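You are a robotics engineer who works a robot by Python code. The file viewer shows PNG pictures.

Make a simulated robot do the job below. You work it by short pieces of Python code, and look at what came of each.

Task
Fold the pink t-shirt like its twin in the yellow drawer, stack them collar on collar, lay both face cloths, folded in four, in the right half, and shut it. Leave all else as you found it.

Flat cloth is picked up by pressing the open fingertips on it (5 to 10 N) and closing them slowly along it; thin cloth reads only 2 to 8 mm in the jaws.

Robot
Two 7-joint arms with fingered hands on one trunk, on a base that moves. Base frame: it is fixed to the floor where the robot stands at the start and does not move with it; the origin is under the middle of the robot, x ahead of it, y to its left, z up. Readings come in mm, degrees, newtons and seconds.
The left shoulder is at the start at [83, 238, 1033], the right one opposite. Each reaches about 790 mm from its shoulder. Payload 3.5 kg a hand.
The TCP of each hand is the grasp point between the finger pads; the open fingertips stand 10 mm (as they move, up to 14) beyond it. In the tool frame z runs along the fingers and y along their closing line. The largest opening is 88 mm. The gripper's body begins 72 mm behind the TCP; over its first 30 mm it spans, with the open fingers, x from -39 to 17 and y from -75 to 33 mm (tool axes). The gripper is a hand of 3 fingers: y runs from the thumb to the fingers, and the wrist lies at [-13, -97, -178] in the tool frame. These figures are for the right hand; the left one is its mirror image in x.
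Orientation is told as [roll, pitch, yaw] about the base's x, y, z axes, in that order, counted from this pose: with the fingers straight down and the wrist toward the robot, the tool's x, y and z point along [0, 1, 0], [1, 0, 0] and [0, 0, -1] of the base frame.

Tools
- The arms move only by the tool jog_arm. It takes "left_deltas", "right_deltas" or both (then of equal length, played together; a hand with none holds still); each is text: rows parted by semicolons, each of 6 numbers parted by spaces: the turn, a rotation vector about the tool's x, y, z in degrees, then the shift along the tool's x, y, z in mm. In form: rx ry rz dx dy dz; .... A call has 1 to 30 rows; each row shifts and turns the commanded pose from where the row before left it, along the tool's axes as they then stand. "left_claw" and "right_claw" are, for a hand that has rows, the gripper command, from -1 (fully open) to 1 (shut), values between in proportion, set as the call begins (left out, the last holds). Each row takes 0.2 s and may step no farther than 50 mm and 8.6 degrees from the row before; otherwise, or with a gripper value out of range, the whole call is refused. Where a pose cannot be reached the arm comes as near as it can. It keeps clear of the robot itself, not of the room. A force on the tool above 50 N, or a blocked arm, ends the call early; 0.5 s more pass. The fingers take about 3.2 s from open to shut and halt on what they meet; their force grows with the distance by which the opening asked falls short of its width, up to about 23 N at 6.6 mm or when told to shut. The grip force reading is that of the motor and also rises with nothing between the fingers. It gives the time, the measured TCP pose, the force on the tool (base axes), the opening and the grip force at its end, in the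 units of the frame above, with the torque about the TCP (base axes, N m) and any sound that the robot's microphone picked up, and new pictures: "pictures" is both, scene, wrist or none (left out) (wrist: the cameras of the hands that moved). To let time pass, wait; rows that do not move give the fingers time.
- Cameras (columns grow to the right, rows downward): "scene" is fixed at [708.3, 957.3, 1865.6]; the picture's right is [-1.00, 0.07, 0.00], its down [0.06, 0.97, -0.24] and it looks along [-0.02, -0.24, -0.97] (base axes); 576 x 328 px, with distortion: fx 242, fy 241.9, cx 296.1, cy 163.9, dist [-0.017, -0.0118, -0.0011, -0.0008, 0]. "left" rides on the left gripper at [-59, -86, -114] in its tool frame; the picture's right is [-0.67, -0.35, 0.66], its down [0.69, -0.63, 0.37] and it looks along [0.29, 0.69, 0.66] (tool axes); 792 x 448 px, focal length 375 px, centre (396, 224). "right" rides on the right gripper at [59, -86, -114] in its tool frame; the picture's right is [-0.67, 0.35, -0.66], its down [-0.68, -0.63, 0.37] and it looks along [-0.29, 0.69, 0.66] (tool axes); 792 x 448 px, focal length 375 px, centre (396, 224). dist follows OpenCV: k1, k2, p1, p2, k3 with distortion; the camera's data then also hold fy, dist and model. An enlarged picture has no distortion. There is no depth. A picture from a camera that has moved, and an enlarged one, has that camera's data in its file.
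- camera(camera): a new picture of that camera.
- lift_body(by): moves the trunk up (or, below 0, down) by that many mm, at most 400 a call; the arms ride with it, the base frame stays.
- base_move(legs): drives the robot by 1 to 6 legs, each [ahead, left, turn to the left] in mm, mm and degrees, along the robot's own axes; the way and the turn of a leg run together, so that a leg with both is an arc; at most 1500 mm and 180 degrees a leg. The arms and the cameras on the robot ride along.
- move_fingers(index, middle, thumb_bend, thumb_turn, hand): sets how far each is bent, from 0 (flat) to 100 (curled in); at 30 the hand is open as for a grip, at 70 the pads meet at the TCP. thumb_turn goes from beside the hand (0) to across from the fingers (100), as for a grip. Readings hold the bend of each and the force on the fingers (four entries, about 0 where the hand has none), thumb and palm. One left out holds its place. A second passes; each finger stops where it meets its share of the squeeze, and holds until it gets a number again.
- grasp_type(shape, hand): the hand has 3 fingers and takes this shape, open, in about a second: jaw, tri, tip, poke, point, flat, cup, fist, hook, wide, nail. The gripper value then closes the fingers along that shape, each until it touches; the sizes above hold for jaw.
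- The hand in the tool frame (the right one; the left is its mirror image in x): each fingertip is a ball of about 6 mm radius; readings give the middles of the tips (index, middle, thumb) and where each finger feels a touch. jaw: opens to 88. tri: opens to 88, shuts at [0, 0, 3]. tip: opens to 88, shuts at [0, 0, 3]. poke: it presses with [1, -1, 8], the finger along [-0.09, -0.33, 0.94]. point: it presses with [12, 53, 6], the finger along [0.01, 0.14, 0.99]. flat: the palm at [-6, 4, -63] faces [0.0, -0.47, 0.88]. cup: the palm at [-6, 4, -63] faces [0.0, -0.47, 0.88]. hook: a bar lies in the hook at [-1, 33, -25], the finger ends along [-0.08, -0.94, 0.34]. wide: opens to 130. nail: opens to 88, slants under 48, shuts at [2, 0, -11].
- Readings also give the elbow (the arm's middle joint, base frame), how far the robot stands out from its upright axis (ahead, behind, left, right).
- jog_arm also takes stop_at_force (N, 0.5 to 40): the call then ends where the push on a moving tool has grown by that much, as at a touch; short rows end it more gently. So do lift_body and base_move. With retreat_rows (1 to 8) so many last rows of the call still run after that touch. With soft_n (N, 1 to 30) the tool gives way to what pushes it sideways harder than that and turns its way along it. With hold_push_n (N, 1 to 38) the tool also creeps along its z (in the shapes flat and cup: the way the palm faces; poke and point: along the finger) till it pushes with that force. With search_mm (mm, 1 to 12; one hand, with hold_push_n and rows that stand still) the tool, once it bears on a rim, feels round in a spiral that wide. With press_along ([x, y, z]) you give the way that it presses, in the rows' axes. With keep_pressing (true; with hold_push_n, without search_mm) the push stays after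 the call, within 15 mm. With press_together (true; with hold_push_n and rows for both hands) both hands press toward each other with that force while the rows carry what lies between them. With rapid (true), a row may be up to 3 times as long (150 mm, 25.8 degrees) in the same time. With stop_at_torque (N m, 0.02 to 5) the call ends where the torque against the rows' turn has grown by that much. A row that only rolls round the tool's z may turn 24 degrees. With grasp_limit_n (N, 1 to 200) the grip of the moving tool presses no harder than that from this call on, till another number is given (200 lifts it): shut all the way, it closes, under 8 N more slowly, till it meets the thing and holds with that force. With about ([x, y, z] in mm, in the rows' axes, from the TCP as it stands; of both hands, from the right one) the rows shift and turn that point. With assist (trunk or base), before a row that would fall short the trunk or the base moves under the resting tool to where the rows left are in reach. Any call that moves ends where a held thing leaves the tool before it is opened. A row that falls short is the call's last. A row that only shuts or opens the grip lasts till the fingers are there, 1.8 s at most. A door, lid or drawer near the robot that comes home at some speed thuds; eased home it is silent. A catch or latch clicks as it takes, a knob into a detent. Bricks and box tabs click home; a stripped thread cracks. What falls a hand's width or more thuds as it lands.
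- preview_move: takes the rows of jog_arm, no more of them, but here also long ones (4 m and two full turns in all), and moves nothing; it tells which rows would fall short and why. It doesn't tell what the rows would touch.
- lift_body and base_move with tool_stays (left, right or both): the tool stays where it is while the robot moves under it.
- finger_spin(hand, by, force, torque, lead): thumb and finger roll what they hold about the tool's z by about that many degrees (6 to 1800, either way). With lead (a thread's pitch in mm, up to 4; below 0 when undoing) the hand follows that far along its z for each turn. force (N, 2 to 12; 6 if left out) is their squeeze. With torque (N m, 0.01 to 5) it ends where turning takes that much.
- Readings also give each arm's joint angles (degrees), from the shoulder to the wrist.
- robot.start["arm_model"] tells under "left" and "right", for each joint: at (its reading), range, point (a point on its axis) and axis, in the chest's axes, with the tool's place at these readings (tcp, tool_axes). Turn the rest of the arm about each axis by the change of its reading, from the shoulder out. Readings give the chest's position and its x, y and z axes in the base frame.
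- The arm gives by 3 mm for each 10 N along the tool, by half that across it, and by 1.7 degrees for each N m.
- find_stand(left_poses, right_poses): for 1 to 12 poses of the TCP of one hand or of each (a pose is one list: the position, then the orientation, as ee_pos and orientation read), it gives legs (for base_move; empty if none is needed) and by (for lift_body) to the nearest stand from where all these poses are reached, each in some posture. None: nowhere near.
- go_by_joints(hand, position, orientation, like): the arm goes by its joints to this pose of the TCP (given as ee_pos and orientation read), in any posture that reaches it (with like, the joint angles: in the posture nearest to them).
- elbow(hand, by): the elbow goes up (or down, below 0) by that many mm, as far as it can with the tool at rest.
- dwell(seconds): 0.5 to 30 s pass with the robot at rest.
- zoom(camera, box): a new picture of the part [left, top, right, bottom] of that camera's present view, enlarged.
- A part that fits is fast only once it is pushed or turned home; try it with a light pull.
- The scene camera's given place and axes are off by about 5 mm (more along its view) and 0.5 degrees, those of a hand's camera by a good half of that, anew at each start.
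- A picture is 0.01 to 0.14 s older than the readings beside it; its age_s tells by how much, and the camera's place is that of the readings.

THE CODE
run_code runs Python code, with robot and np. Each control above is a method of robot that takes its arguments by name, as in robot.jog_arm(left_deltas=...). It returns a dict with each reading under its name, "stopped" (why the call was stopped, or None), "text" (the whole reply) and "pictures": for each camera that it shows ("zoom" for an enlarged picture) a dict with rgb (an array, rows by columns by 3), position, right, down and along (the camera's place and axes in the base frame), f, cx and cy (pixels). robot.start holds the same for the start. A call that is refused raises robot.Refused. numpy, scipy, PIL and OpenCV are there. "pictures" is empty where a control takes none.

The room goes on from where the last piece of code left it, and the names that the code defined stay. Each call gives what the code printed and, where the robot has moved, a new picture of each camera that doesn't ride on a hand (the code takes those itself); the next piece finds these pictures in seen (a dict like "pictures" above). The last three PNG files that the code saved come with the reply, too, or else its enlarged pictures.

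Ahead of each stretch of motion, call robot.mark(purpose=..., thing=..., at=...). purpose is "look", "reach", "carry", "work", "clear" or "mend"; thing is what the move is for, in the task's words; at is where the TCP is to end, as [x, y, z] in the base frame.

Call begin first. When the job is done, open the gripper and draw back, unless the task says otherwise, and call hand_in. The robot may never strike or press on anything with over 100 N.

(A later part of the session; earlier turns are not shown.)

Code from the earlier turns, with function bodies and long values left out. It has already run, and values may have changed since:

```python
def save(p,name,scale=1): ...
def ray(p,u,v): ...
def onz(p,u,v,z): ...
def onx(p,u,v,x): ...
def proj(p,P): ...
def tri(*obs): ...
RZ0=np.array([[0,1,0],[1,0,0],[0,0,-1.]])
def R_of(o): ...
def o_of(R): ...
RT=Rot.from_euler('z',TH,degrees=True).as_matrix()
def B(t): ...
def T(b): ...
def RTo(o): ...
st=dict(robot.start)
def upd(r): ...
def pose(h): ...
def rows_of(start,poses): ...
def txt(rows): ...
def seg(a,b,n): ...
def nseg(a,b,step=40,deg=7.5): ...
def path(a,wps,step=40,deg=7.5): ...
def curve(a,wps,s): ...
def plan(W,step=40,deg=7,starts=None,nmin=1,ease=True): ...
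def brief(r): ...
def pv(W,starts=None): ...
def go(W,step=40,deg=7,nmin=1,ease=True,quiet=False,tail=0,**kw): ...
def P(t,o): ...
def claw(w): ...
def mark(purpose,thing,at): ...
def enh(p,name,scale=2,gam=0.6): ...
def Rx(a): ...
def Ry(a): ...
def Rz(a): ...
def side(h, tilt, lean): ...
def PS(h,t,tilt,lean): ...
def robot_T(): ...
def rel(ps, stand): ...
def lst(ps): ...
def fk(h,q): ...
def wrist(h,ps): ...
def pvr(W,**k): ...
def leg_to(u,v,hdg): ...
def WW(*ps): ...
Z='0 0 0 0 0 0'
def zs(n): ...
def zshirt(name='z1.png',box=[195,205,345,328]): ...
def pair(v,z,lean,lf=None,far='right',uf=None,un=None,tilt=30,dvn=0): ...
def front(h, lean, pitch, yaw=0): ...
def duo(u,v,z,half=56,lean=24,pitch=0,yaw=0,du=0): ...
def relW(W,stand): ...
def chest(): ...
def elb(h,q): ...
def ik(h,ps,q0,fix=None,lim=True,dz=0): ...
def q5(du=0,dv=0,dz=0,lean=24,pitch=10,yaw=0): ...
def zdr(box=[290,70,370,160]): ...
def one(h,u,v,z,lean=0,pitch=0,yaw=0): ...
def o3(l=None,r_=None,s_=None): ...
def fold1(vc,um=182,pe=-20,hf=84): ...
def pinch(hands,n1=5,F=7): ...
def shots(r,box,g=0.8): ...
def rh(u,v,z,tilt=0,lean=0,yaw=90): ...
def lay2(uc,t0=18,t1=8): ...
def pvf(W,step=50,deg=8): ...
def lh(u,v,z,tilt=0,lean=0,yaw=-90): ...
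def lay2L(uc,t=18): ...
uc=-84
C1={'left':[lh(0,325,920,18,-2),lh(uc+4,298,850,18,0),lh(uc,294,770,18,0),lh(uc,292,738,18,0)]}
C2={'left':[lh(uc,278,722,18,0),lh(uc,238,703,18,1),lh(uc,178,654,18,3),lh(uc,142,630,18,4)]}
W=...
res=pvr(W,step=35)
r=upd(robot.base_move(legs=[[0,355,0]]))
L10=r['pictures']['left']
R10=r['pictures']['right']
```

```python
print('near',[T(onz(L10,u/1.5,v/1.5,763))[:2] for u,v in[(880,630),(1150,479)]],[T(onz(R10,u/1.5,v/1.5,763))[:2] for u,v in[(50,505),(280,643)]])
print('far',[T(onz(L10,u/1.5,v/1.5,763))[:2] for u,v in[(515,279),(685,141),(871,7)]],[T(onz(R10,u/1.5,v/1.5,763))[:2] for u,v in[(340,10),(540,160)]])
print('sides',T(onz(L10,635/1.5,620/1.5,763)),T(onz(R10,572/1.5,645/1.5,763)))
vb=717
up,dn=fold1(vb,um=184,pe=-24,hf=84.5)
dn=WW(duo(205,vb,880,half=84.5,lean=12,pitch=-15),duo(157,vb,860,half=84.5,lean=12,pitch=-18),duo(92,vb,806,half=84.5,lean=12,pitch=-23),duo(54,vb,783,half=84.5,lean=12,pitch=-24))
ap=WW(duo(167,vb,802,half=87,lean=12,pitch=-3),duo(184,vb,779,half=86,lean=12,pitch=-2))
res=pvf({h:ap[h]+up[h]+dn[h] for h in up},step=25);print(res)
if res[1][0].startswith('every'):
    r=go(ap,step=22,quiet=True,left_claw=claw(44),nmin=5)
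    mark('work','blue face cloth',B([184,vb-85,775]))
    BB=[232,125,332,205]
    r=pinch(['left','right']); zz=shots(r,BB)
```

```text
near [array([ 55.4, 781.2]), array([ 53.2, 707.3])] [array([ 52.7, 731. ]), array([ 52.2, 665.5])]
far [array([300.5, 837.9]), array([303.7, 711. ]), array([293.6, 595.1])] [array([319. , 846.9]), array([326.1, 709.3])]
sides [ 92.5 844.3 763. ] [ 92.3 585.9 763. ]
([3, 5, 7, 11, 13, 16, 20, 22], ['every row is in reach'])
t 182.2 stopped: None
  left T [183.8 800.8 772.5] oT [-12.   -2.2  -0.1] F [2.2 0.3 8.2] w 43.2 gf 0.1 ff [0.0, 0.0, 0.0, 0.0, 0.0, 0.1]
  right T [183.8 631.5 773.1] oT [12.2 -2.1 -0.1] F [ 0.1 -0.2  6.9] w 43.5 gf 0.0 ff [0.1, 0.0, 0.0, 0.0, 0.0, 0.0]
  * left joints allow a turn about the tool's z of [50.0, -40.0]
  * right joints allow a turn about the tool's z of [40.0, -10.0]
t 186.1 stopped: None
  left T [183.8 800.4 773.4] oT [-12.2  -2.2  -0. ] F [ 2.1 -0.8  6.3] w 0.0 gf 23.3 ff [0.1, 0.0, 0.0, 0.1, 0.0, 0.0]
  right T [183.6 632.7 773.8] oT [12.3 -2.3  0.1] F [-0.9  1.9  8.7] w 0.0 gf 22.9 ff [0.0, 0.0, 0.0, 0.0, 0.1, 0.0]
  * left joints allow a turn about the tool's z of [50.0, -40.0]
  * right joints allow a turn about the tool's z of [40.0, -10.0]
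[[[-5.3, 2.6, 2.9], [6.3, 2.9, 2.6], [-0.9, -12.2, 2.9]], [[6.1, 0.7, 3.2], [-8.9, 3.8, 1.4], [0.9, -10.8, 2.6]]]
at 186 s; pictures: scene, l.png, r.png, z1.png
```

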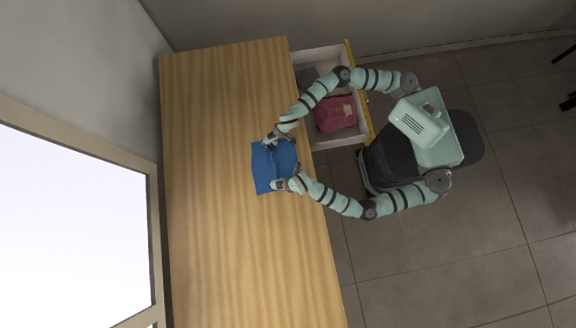

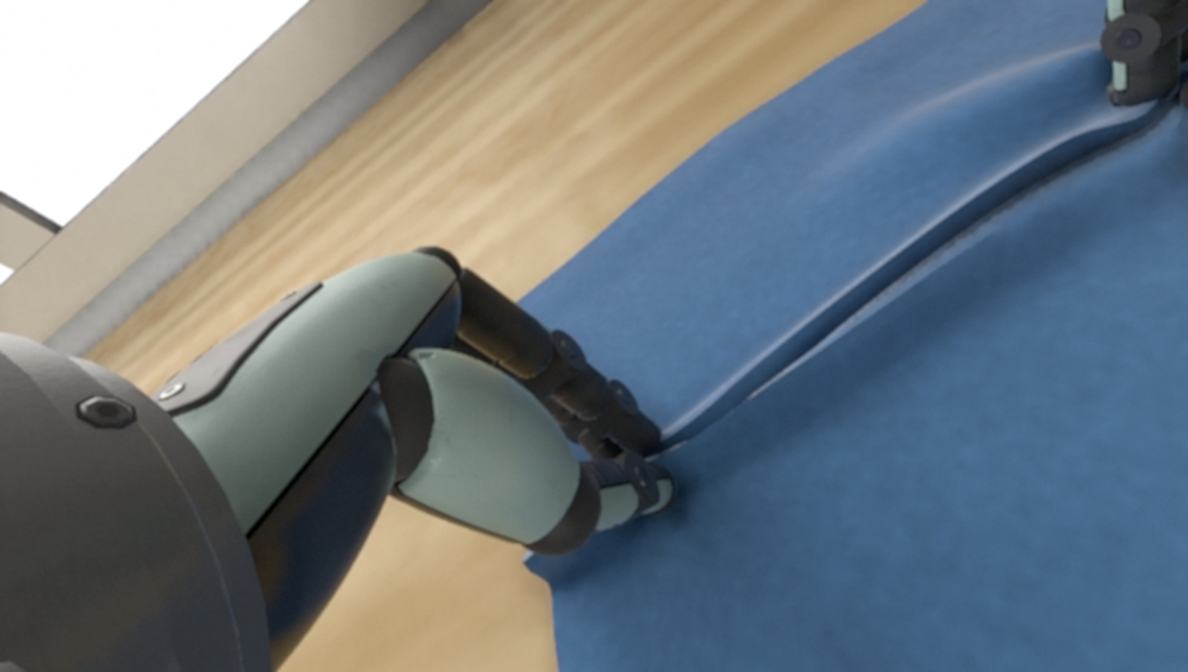

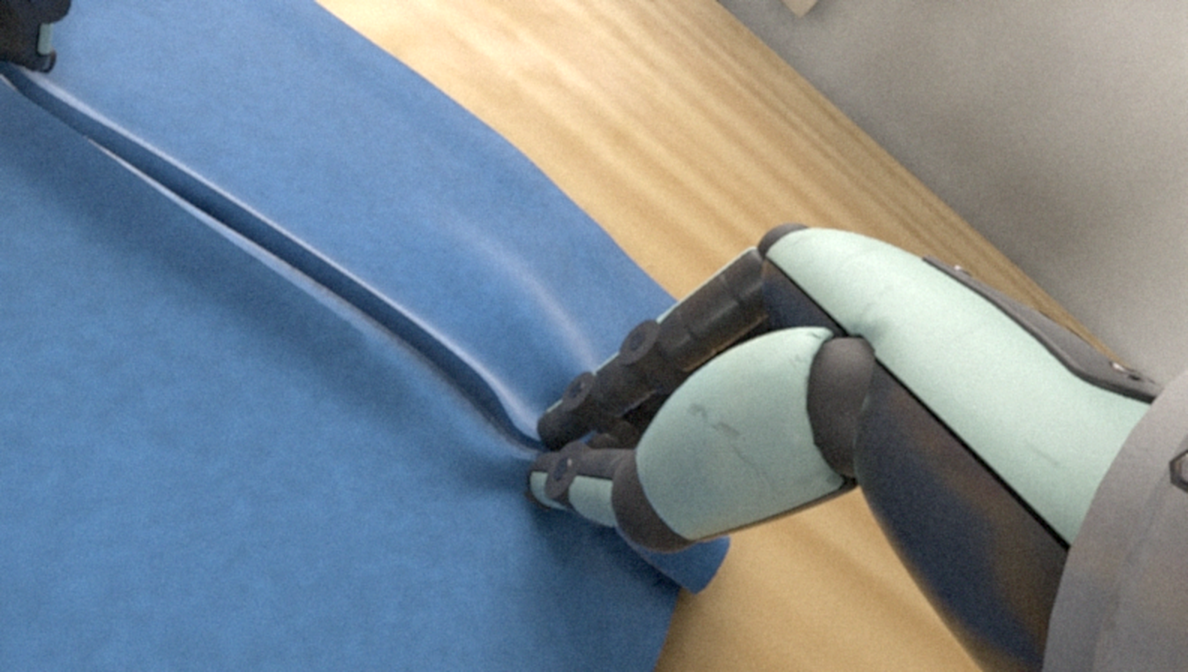

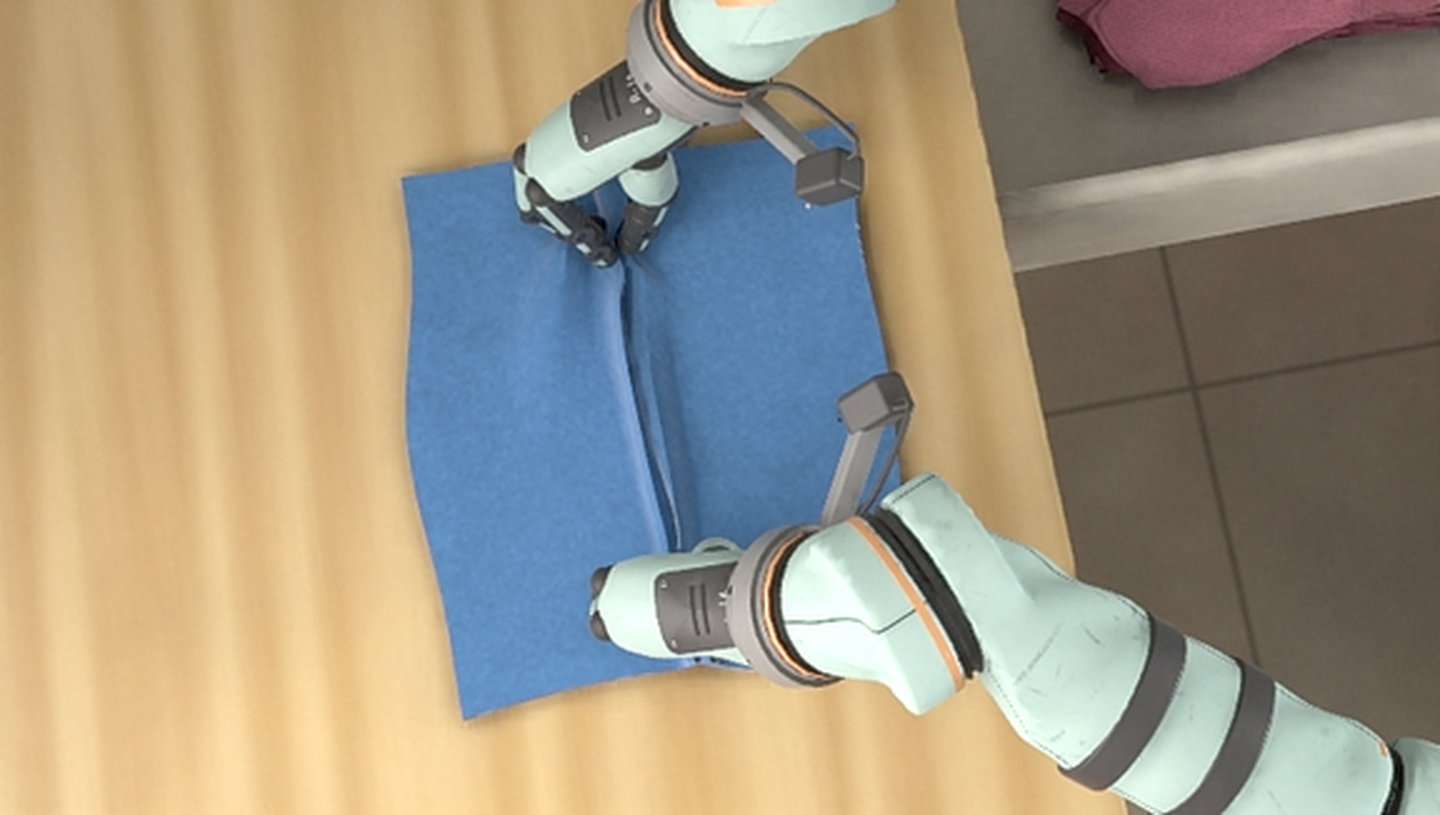

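```python
up=WW(duo(186,vb,815,half=84.5,lean=12,pitch=-5),duo(212,vb,902,half=84.5,lean=12,pitch=-15))
mark('work','blue face cloth',B([54,vb-85,783]))
r=go(up,step=20,quiet=True)
if not r['stopped']:
    r=go(dn,step=16,pictures='wrist'); zz=shots(r,BB)
else: brief(r)
```

```text
t 193.0 stopped: None
  left T [ 53.8 802.5 782.6] oT [-11.8 -23.8  -0.5] F [ 1.   0.  -0.8] w 0.0 gf 23.7 ff [0.1, 0.0, 0.0, 0.0, 0.1, 0.0]
  right T [ 54.4 633.8 782.9] oT [ 11.8 -23.9   0.1] F [-3.2  0.8  0. ] w 0.0 gf 22.9 ff [0.0, 0.0, 0.0, 0.0, 0.0, 0.0]
  * left joints allow a turn about the tool's z of [290.0, -50.0]
  * right joints allow a turn about the tool's z of [320.0, -190.0]
at 193 s; pictures: scene, l.png, r.png, z1.png
```

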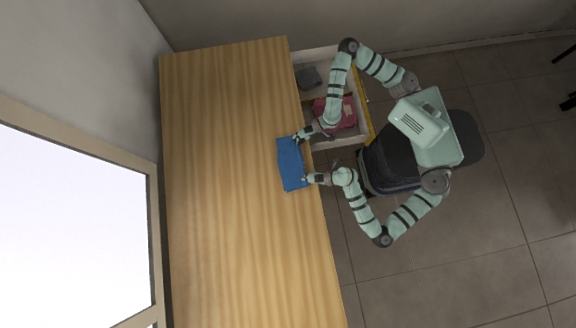

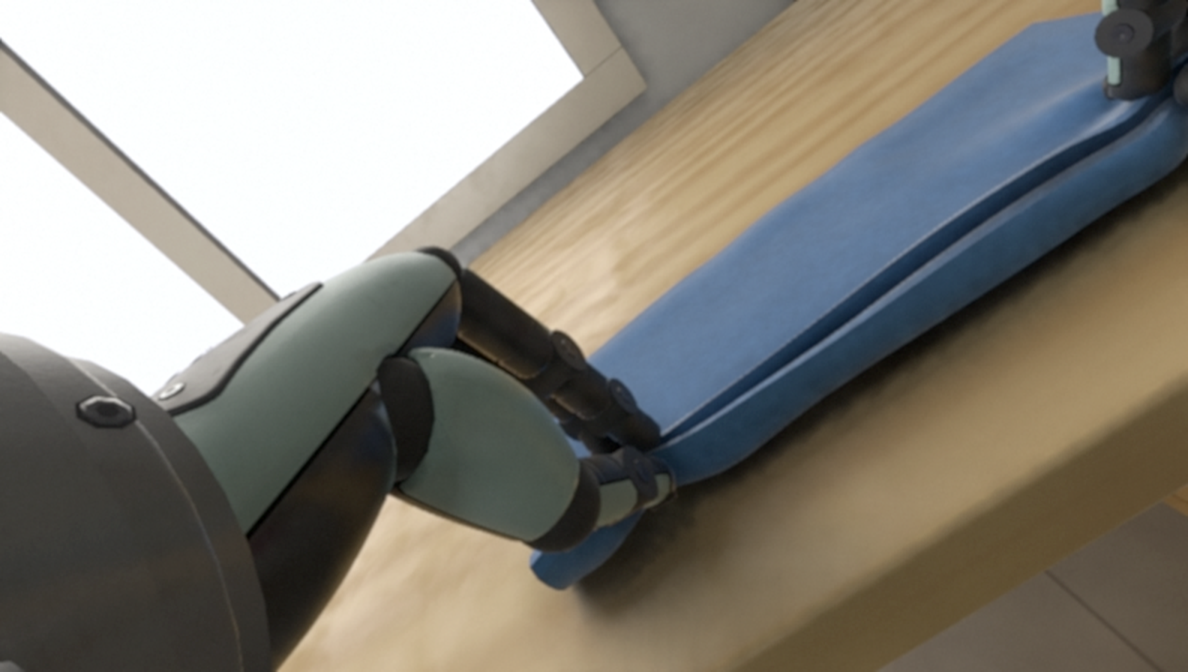

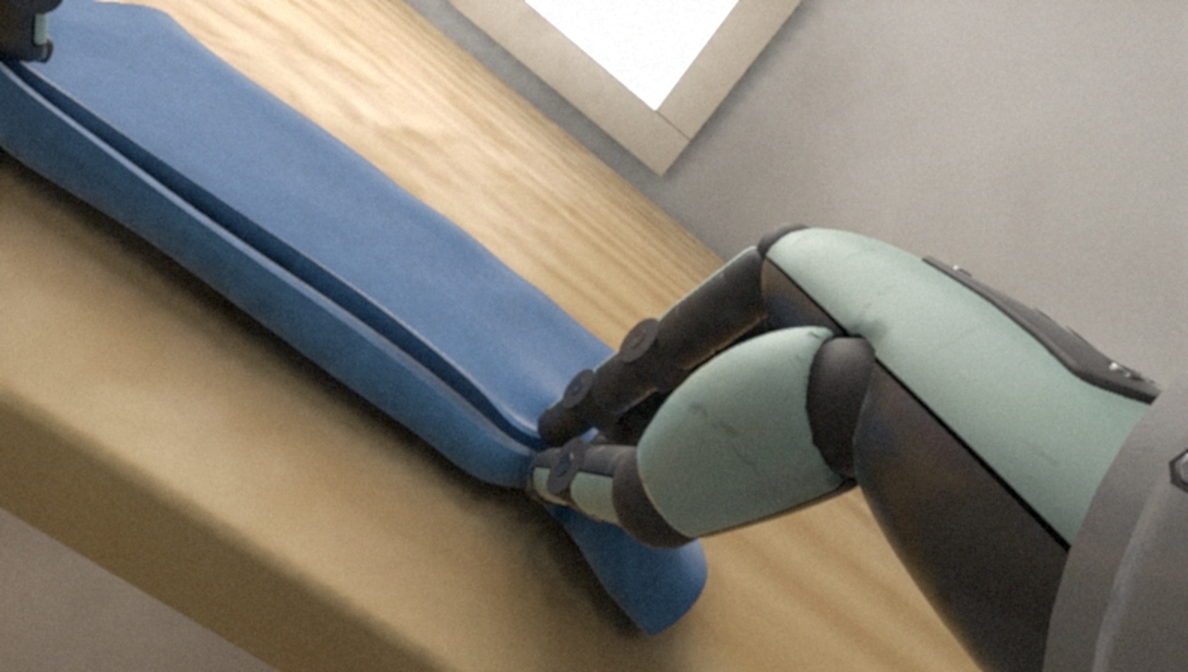

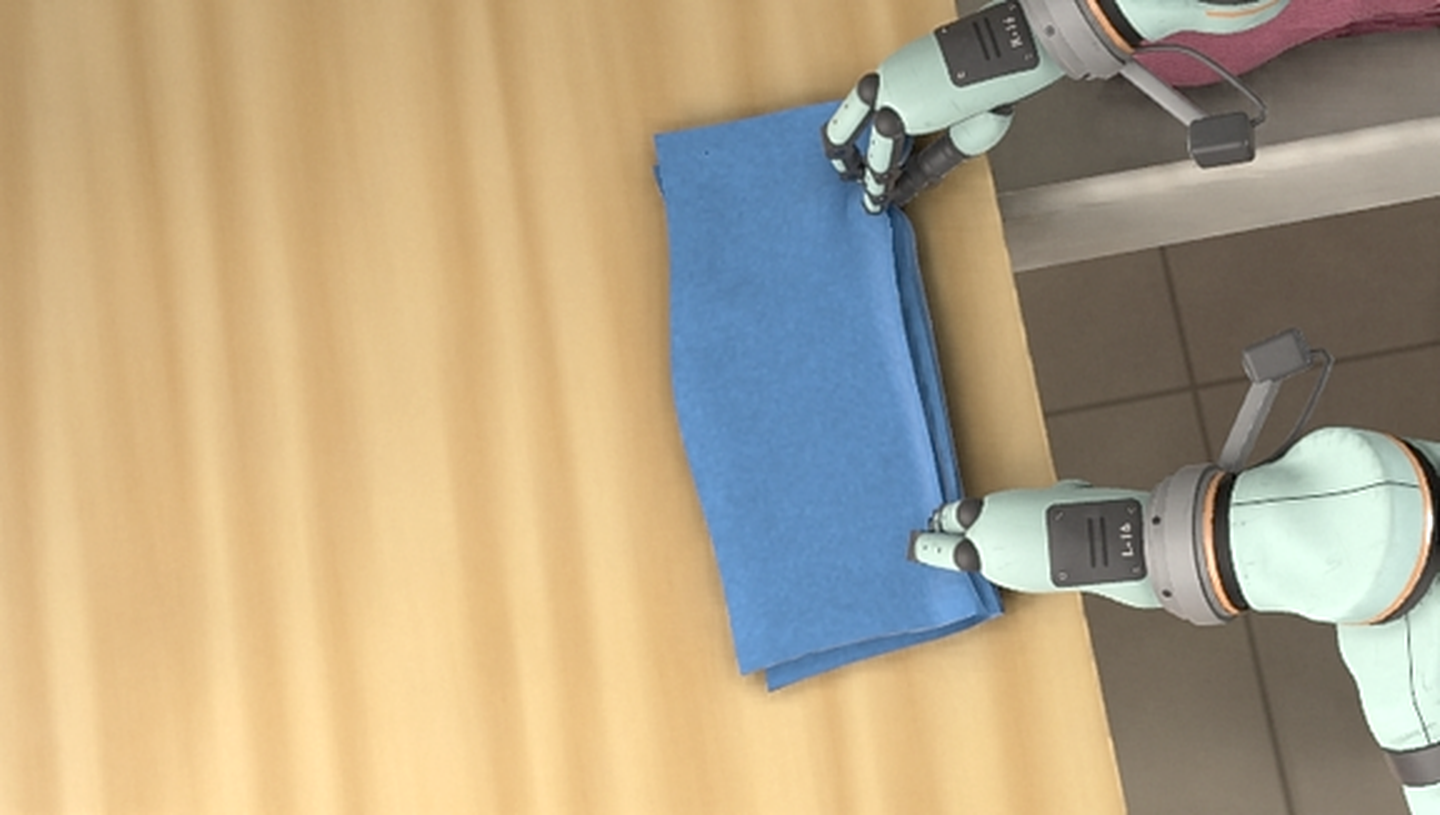

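```python
zg_=robot.zoom(camera='scene',box=[285,40,365,110])['pictures']['zoom']
print('grey',[T(onz(zg_,u/2.5,v/2.5,z)) for u,v,z in[(605,312,625),(692,505,628),(688,525,615),(488,610,620),(456,585,625),(365,372,625),(897,205,605),(998,595,605)]])
for t in(0,4,8,12):
    relB={'left':[one('left',40,vb+88,808,12,-22),(B([70,vb+48,850]),RT@Rz(-45)@Ry(-14)@Rx(-12)@RZ0),lh(95,vb+4,835,t,-2)],
      'right':[one('right',40,vb-88,808,12,-22),one('right',60,vb-170,860,10,-10),one('right',90,vb-260,900,6,-5)]}
    print(t,pvf({'left':relB['left']+[lh(99,vb+5,775,t,-1),lh(90,vb+5,925,t,-1)],'right':relB['right']+[relB['right'][-1]]*2},step=30))
```

```text
grey [array([-146.3,  135.6,  625. ]), array([-165.8,  254. ,  628. ]), array([-164.5,  256.9,  615. ]), array([-55.6, 287.9, 620. ]), array([-41.9, 274.3, 625. ]), array([-19.6, 147.3, 625. ]), array([-314.3,   87. ,  605. ]), array([-312.1,  318.6,  605. ])]
0 ([1, 7, 13, 16, 22], ['left hand would fall short: row 19, 20, 21, 22 (row 19: the arm is stretched; short by 9.0 mm and 0.0 degrees; no clear posture reaches the last pose from here; it does with the base 100.0 mm ahead and 0.0 to the left; it does wit'])
4 ([1, 7, 13, 16, 22], ['left hand would fall short: row 21, 22 (row 21: the arm is stretched; short by 16.0 mm and 0.0 degrees; no clear posture reaches the last pose from here; it does with the base 100.0 mm ahead and 0.0 to the left; it does with the t'])
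8 ([1, 7, 13, 16, 22], ['every row is in reach'])
12 ([1, 7, 14, 17, 23], ['every row is in reach'])
at 193 s; pictures: scene, 355_zoom.png
```

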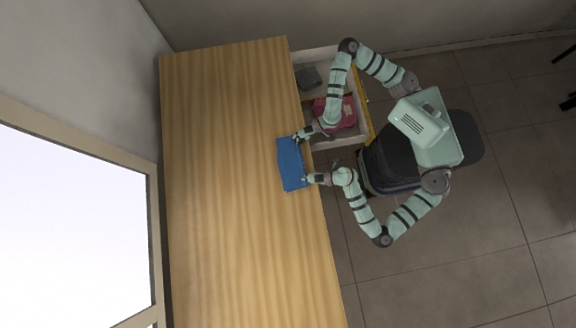

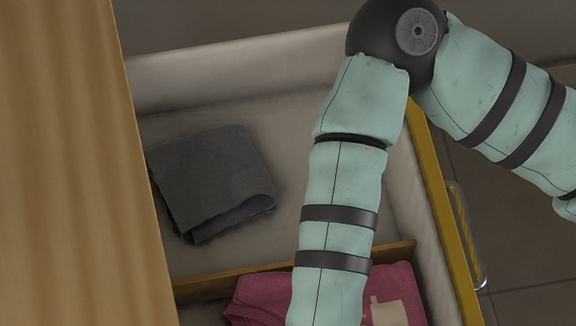

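```python
t=6
relB['left'][-1]=lh(95,vb+4,835,t,-2)
res=pvf({'left':relB['left']+[lh(100,vb+5,775,t,-1),lh(99,vb+5,870,t,-1),lh(80,vb+5,925,t,-1)],'right':relB['right']+[relB['right'][-1]]*3},step=30);print(res)
if res[1][0].startswith('every'):
    mark('clear','blue face cloth',B([40,vb+88,808]))
    r=upd(robot.jog_arm(left_deltas=Z,right_deltas=Z,left_claw=claw(24),right_claw=claw(24)))
    mark('reach','blue face cloth',B([99,vb+5,777]))
    r=go(relB,step=30,left_claw=claw(44),right_claw=claw(44),pictures='wrist'); L11=r['pictures']['left'];R11=r['pictures']['right']; zz=shots(r,BB)
```

```text
([1, 7, 13, 16, 20, 22], ['every row is in reach'])
t 198.4 stopped: None
  left T [ 95.4 720.3 835.9] oT [  5.9  -2.  -89.6] F [ 0.7  0.  -1.8] w 43.2 gf 0.1 ff [0.0, 0.0, 0.0, 0.0, 0.0, 0.1]
  right T [ 89.2 456.7 899.4] oT [ 6.2 -5.2 -0.1] F [-0.6  0.3 -1.1] w 43.5 gf 0.1 ff [0.1, 0.0, 0.0, 0.1, 0.1, 0.0]
  * left joints allow a turn about the tool's z of [0.0, -150.0]
  * right joints allow a turn about the tool's z of [110.0, -10.0]
at 198 s; pictures: scene, l.png, r.png, z1.png
```

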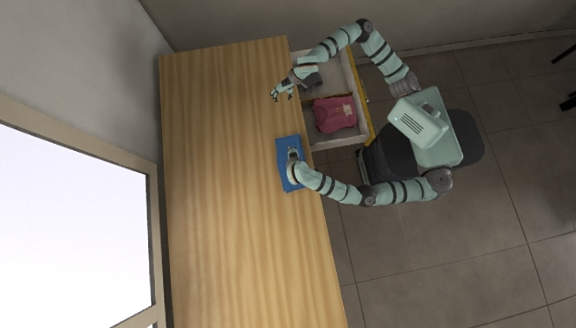

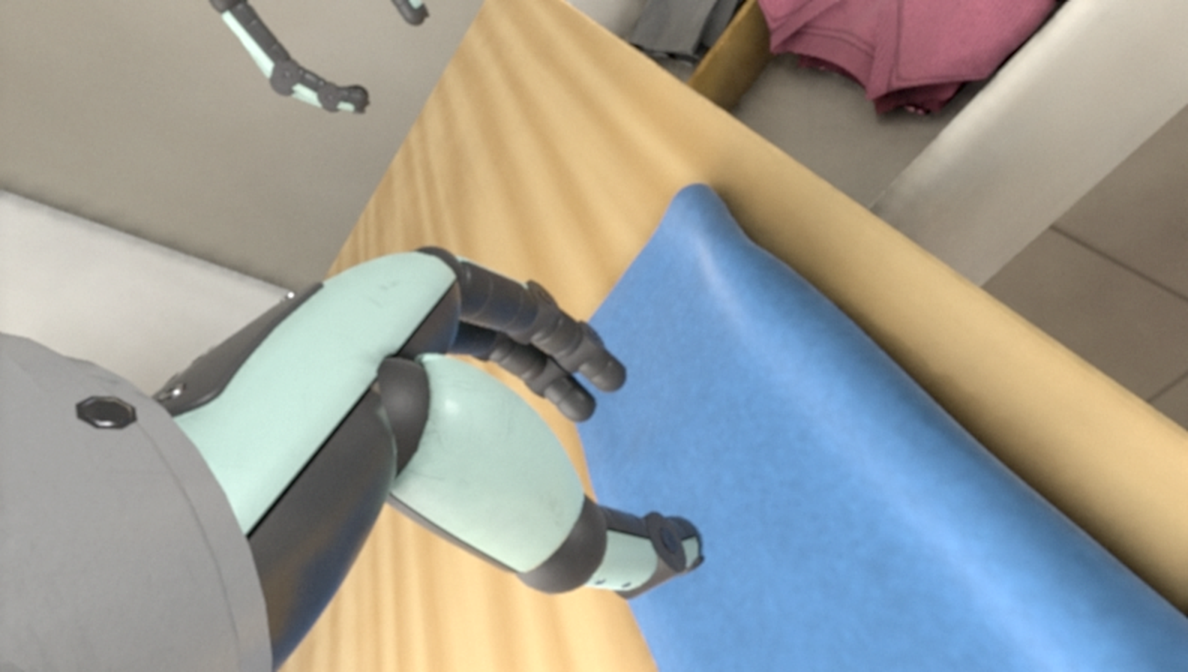

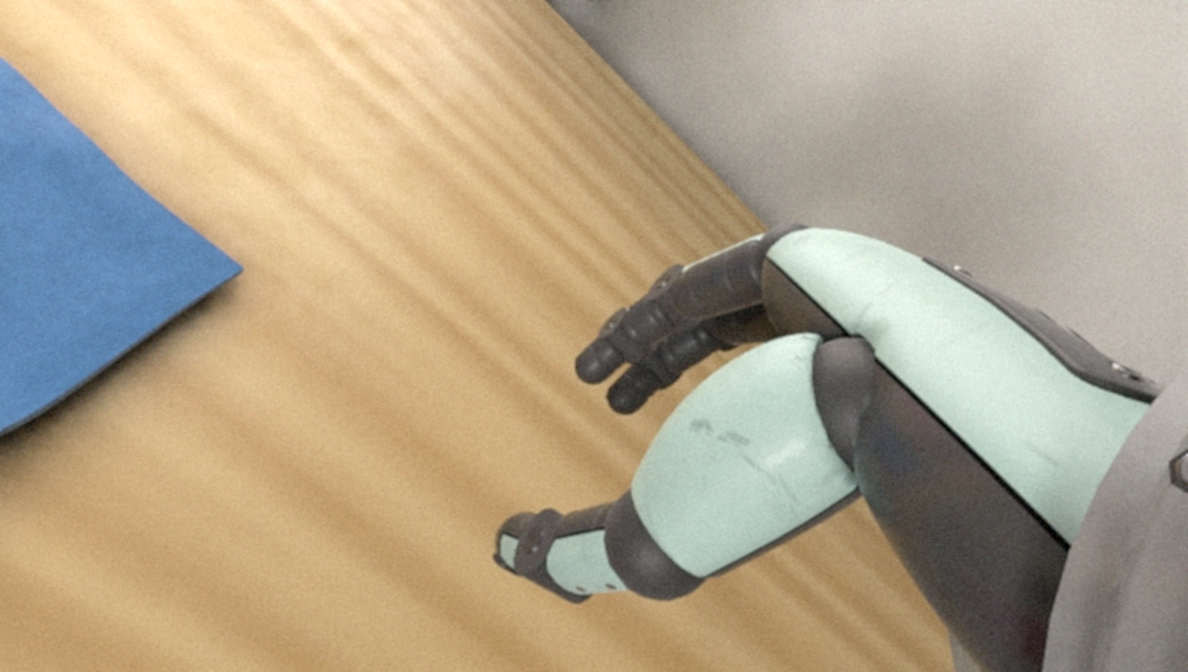

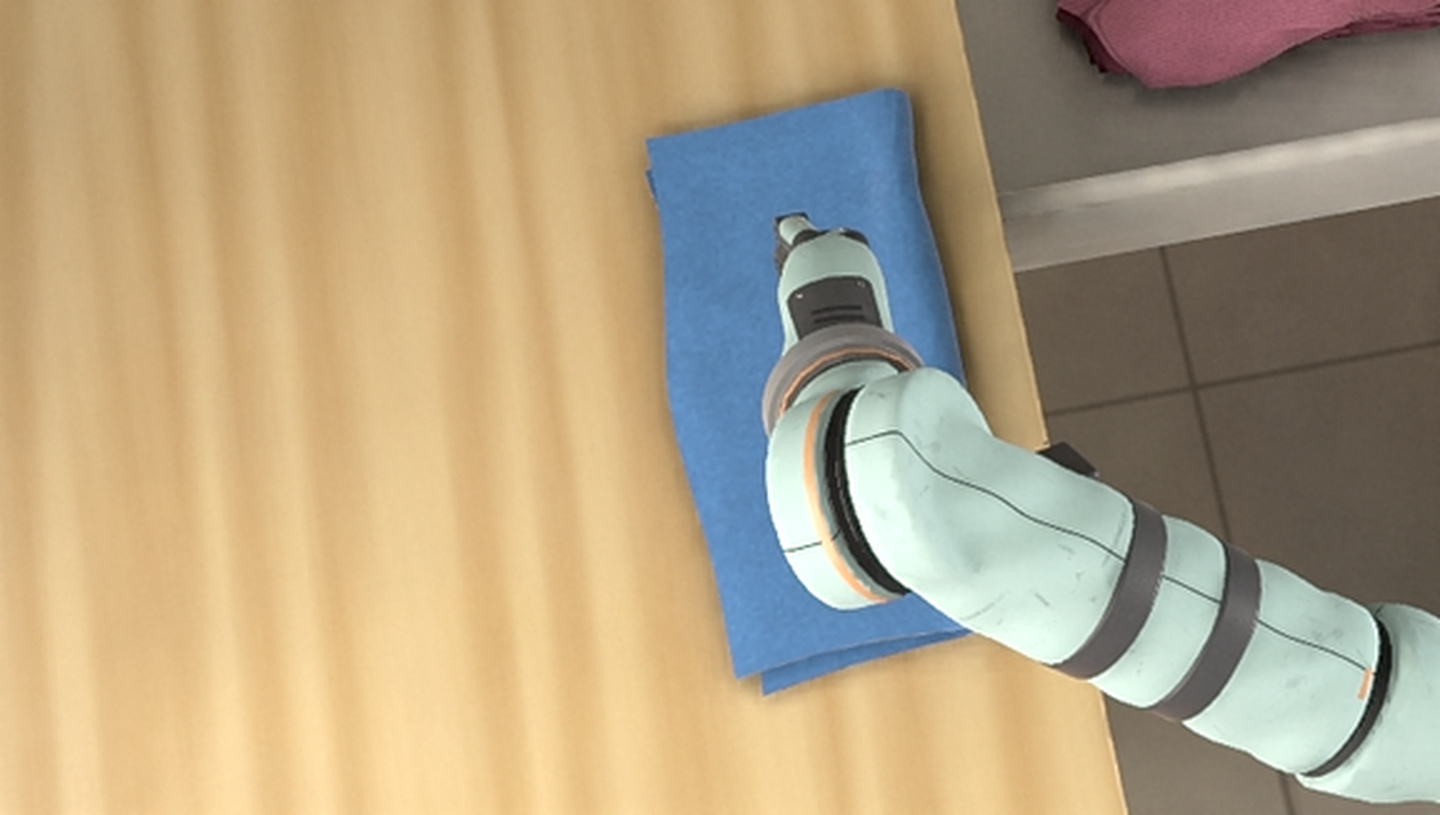

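```python
pts={n:T(onz(zz,u/2.5,v/2.5,z)) for n,(u,v,z) in dict(BRtop=(646,140,767),BRlow=(646,171,763),BLtop=(735,679,767),BLlow=(763,696,763),FR=(905,90,770),far=(668,385,767),near=(960,370,768)).items()}
print(pts)
vm=np.mean([pts[k][1] for k in('BRtop','BRlow','BLtop','BLlow')])-4; um=(pts['far'][0]+pts['near'][0])/2-2; print(um,vm)
mark('reach','blue face cloth',B([um,vm,776]))
r=go({'left':[lh(um-1,vm,782,t,-1)]},step=25,quiet=True)
mark('work','blue face cloth',B([80,vm,925]))
r=pinch(['left'],n1=6,F=8); zz=shots(r,BB)
```

```text
{'BRtop': array([158.7, 590.1, 767. ]), 'BRlow': array([161.3, 603.9, 763. ]), 'BLtop': array([161.4, 849.2, 767. ]), 'BLlow': array([150.5, 858.5, 763. ]), 'FR': array([ 34. , 589.2, 770. ]), 'far': array([168.3, 709.9, 767. ]), 'near': array([ 34.8, 728. , 768. ])}
99.56894434760186 721.4568100531963
t 201.3 stopped: None
  left T [ 98.4 721.8 774.2] oT [  6.3  -1.  -90.1] F [-0.4 -0.3  7.8] w 43.5 gf 0.1 ff [0.0, 0.0, 0.0, 0.0, 0.0, 0.0]
  right T [ 88.6 456.7 899.4] oT [ 6.2 -5.2 -0.1] F [-1.   0.5 -1.2] w 43.5 gf 0.1 ff [0.1, 0.0, 0.0, 0.0, 0.0, 0.0]
  * left joints allow a turn about the tool's z of [10.0, -150.0]
t 204.9 stopped: None
  left T [ 99.1 722.  774.6] oT [  6.3  -1.1 -90.1] F [0.3 0.4 8.2] w 0.0 gf 22.8 ff [0.0, 0.1, 0.0, 0.1, 0.0, 0.1]
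  right T [ 88.7 456.6 900.3] oT [ 6.2 -5.2 -0.1] F [-1.2 -0.8 -1.2] w 43.5 gf 0.1 ff [0.0, 0.0, 0.1, 0.0, 0.0, 0.0]
  * left joints allow a turn about the tool's z of [10.0, -150.0]
[[[-5.0, 2.7, 4.2], [8.2, 3.3, 4.5], [0.6, -12.9, 2.7]]]
at 205 s; pictures: scene, l.png, z1.png
```

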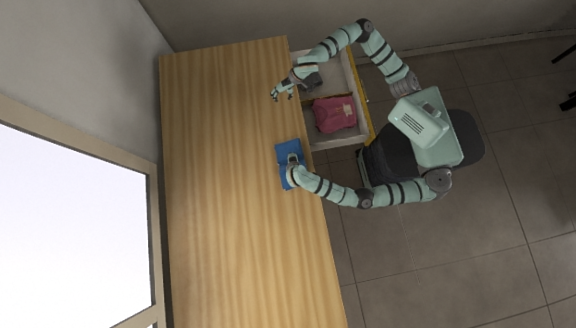

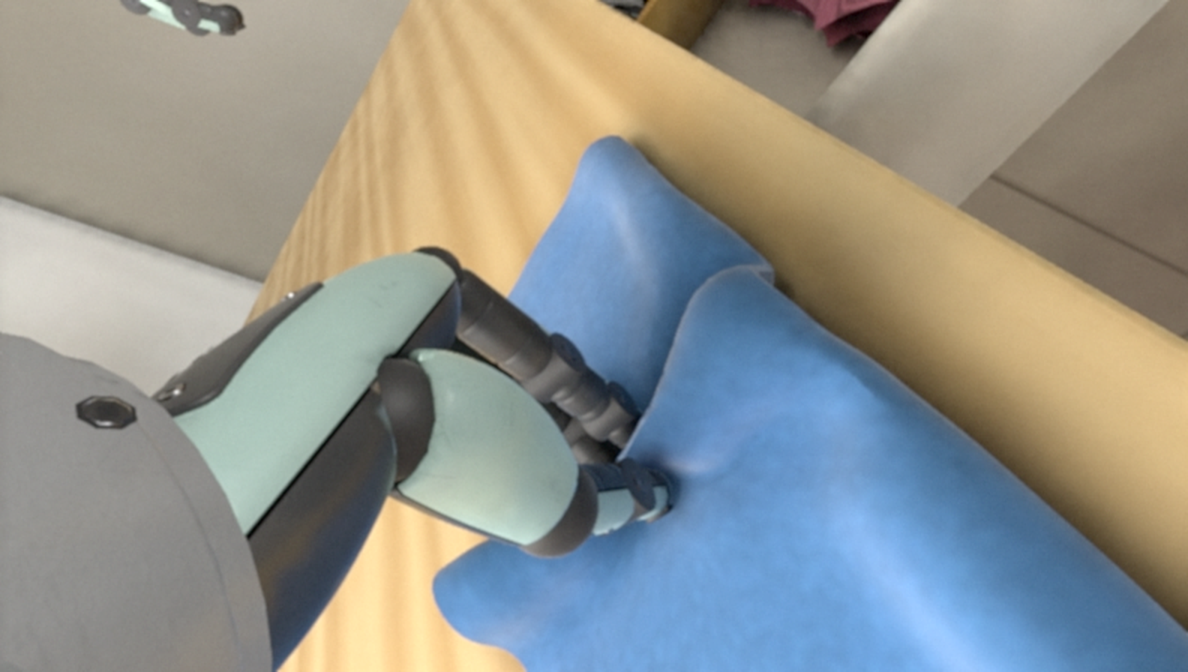

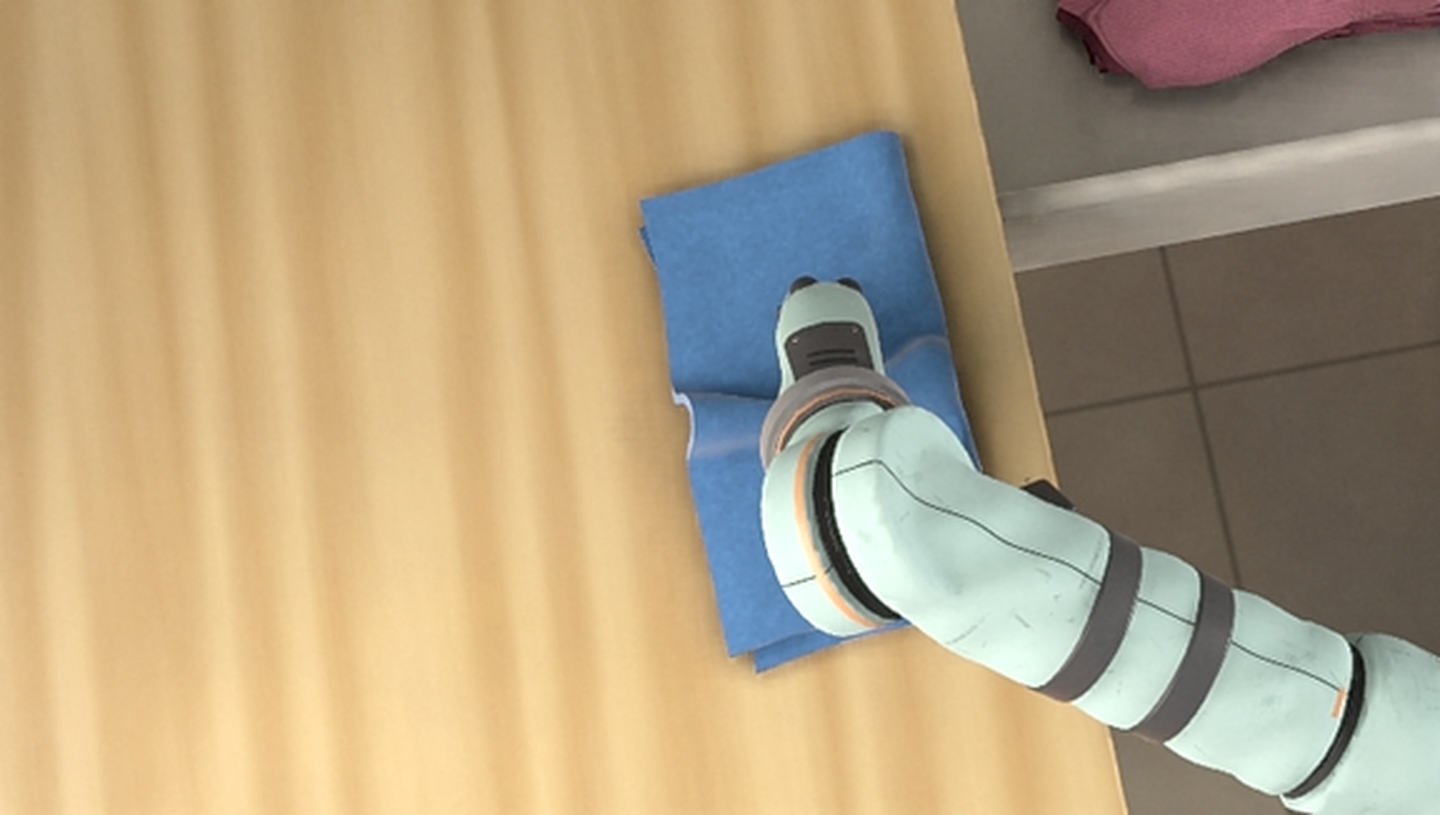

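```python
W={'left':[lh(99,722,870,t,-1),lh(80,722,922,t,-1),lh(-70,700,925,4,-1)],'right':[one('right',80,455,900,6,-5),one('right',60,450,900,6,-5),one('right',-20,440,905,6,-5)]}
res=pvr(W,step=22);print(res)
if res.startswith('every'):
    r=go(W,step=22,pictures='wrist'); zz=shots(r,[270,115,350,185])
```

```text
every row is in reach
t 208.9 stopped: None
  left T [-69.4 699.7 922.1] oT [  3.8  -1.2 -90.2] F [-0.2  0.7 -0.7] w 0.0 gf 23.4 ff [0.0, 0.0, 0.0, 0.0, 0.0, 0.0]
  right T [-19.2 439.9 904. ] oT [ 6.2 -5.2 -0.2] F [-0.4  0.4 -0.7] w 43.5 gf 0.0 ff [0.1, 0.0, 0.0, 0.0, 0.0, 0.0]
  * left joints allow a turn about the tool's z of [40.0, -150.0]
  * right joints allow a turn about the tool's z of [170.0, -10.0]
at 210 s; pictures: scene, l.png, r.png, z1.png
```

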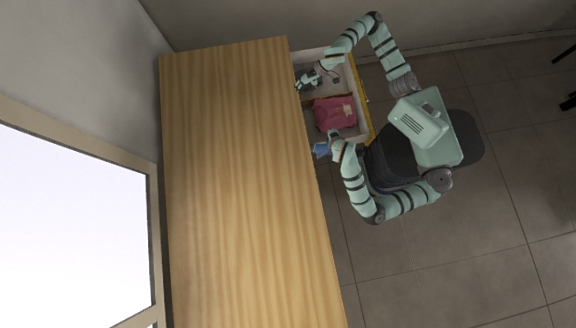

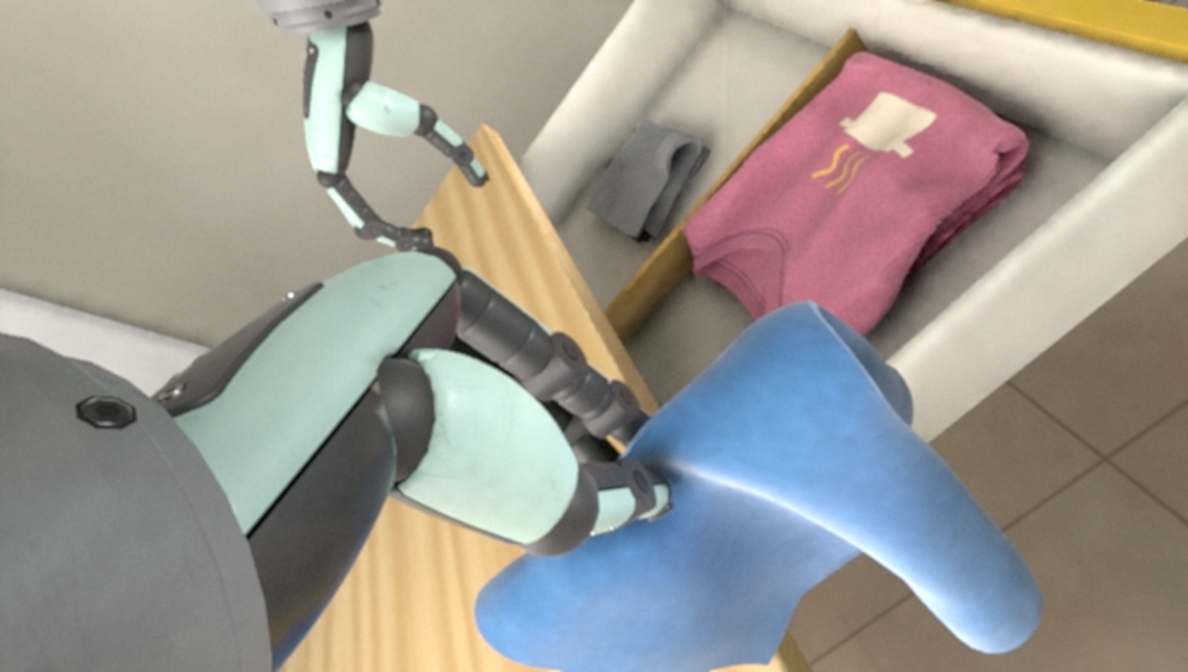

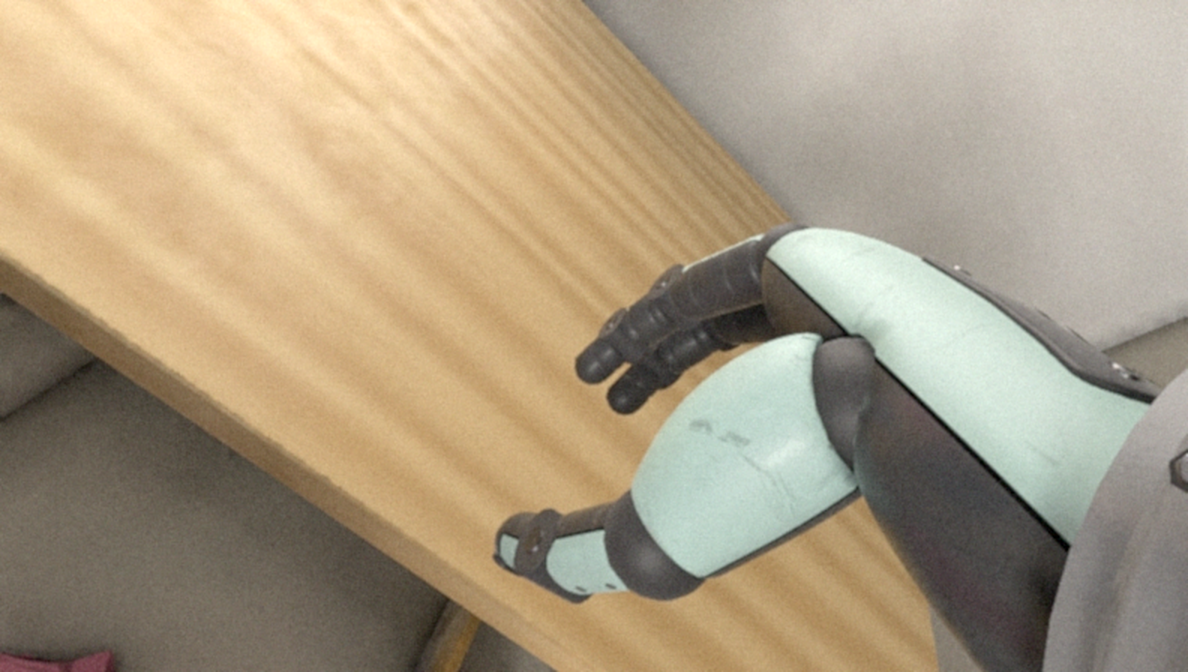

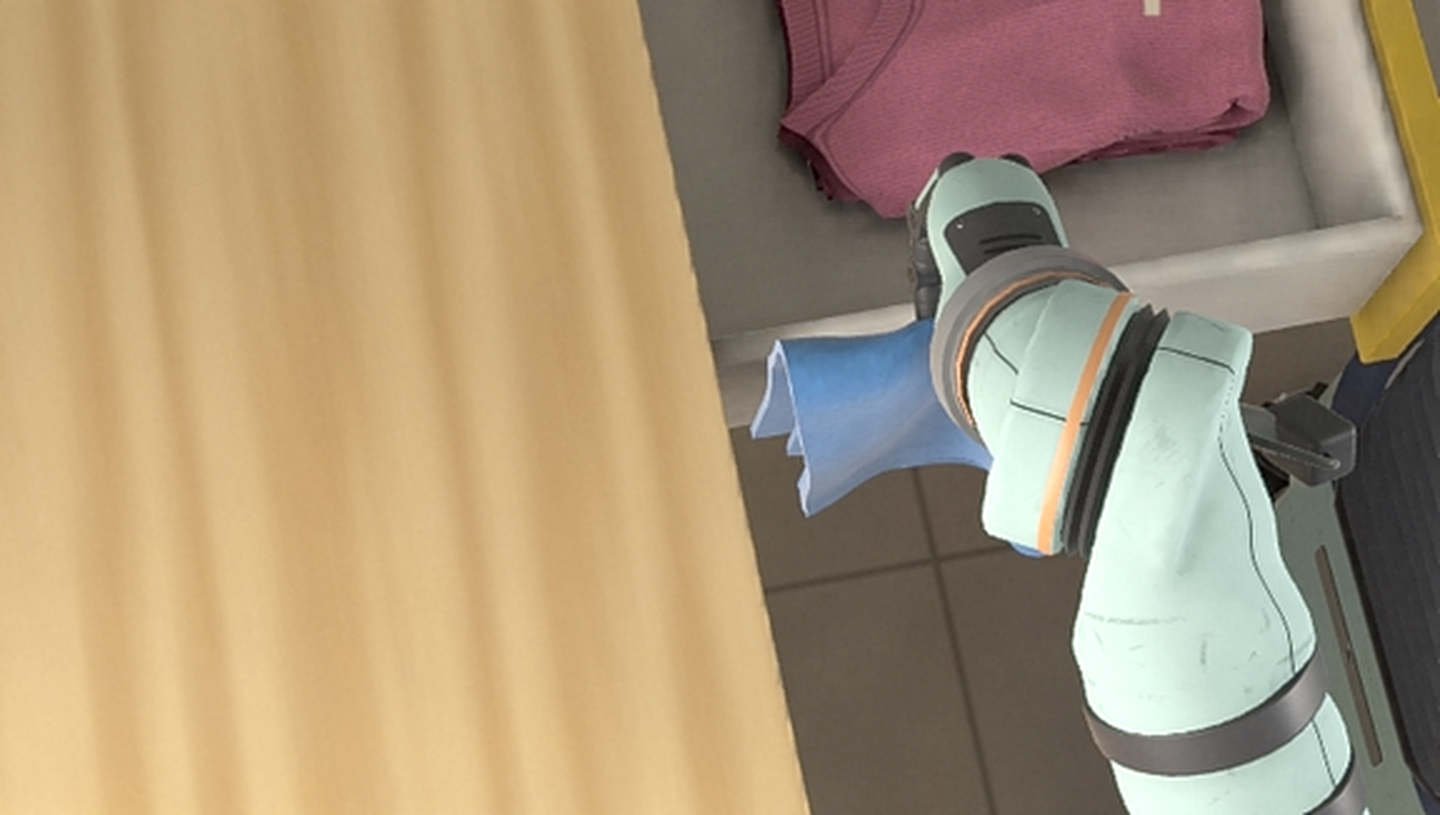

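```python
mark('carry','blue face cloth',B([-236,142,635]))
r=upd(robot.lift_body(by=110,tool_stays='both')); brief(r); print(st['stands out'],st['trunk travel left (down, up)'],T(st['right_elbow']))
if not r['stopped'] and st['stands out'][3]<570:
    r=upd(robot.base_move(legs=[[-75,-335,0]])); brief(r); print(robot_T(),st['stands out'])
    uc=-237
    C1={'left':[lh(uc+15,305,880,4,0),lh(uc,294,780,4,0),lh(uc,292,738,4,0)]}
    C2={'left':[lh(uc,278,722,4,0),lh(uc,238,703,4,1),lh(uc,178,656,4,3),lh(uc,146,636,4,4)]}
    print(pvf({'left':C1['left']+C2['left']},step=25))
```

```text
t 212.2 stopped: None
  left T [-68.2 699.7 920.9] oT [  3.8  -1.1 -90.2] F [ 0.4 -0.6 -0.6] w 0.0 gf 22.8 ff [0.1, 0.0, 0.1, 0.1, 0.0, 0.0]
  right T [-19.2 440.4 902.9] oT [ 6.1 -4.7 -0. ] F [-1.9 -0.5 -0.5] w 43.5 gf 0.0 ff [0.1, 0.0, 0.0, 0.0, 0.0, 0.0]
[680.0, 250.0, 360.0, 550.0] [-120.0, 334.0] [-364.6  251.3 1146. ]
t 215.0 stopped: None
  left T [-142.1  364.3  922. ] oT [  3.9  -1.1 -90. ] F [1.4 0.  0.1] w 0.0 gf 23.1 ff [0.1, 0.0, 0.1, 0.0, 0.1, 0.0]
  right T [-91.8 105.5 903.9] oT [ 6.1 -4.7  0.1] F [-1.4  0.7  0. ] w 43.5 gf 0.2 ff [0.0, 0.0, 0.0, 0.0, 0.0, 0.0]
(array([-716.8,  385.6]), 0.35000000000000053) [680.0, 240.0, 360.0, 550.0]
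([5, 10, 12, 13, 15, 19, 21], ['every row is in reach'])
at 215 s; pictures: scene
```

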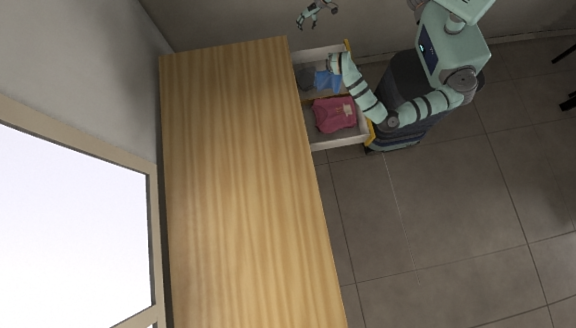

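```python
r=go(C1,step=25,quiet=True); print(r['stopped'],T(st['left_elbow']))
if not r['stopped']:
    r=go(C2,step=14,stop_at_force=8,pictures='wrist'); zz=shots(r,[285,40,365,110],0.7); print(T(st['left_elbow']))
```

```text
None [-345.6  652.9  869. ]
t 228.3 stopped: None
  left T [-235.7  145.4  637.7] oT [  4.3   3.8 -89.9] F [0.2 1.7 4.6] w 0.0 gf 22.6 ff [0.1, 0.0, 0.0, 0.0, 0.0, 0.0]
  right T [-91.7 106.7 904.1] oT [ 6.1 -4.7  0.1] F [-0.7  0.1  0.2] w 43.5 gf 0.1 ff [0.0, 0.0, 0.1, 0.0, 0.0, 0.0]
  * left joints allow a turn about the tool's z of [0.0, -60.0]
[-370.7  477.6  894. ]
at 228 s; pictures: scene, l.png, z1.png
```

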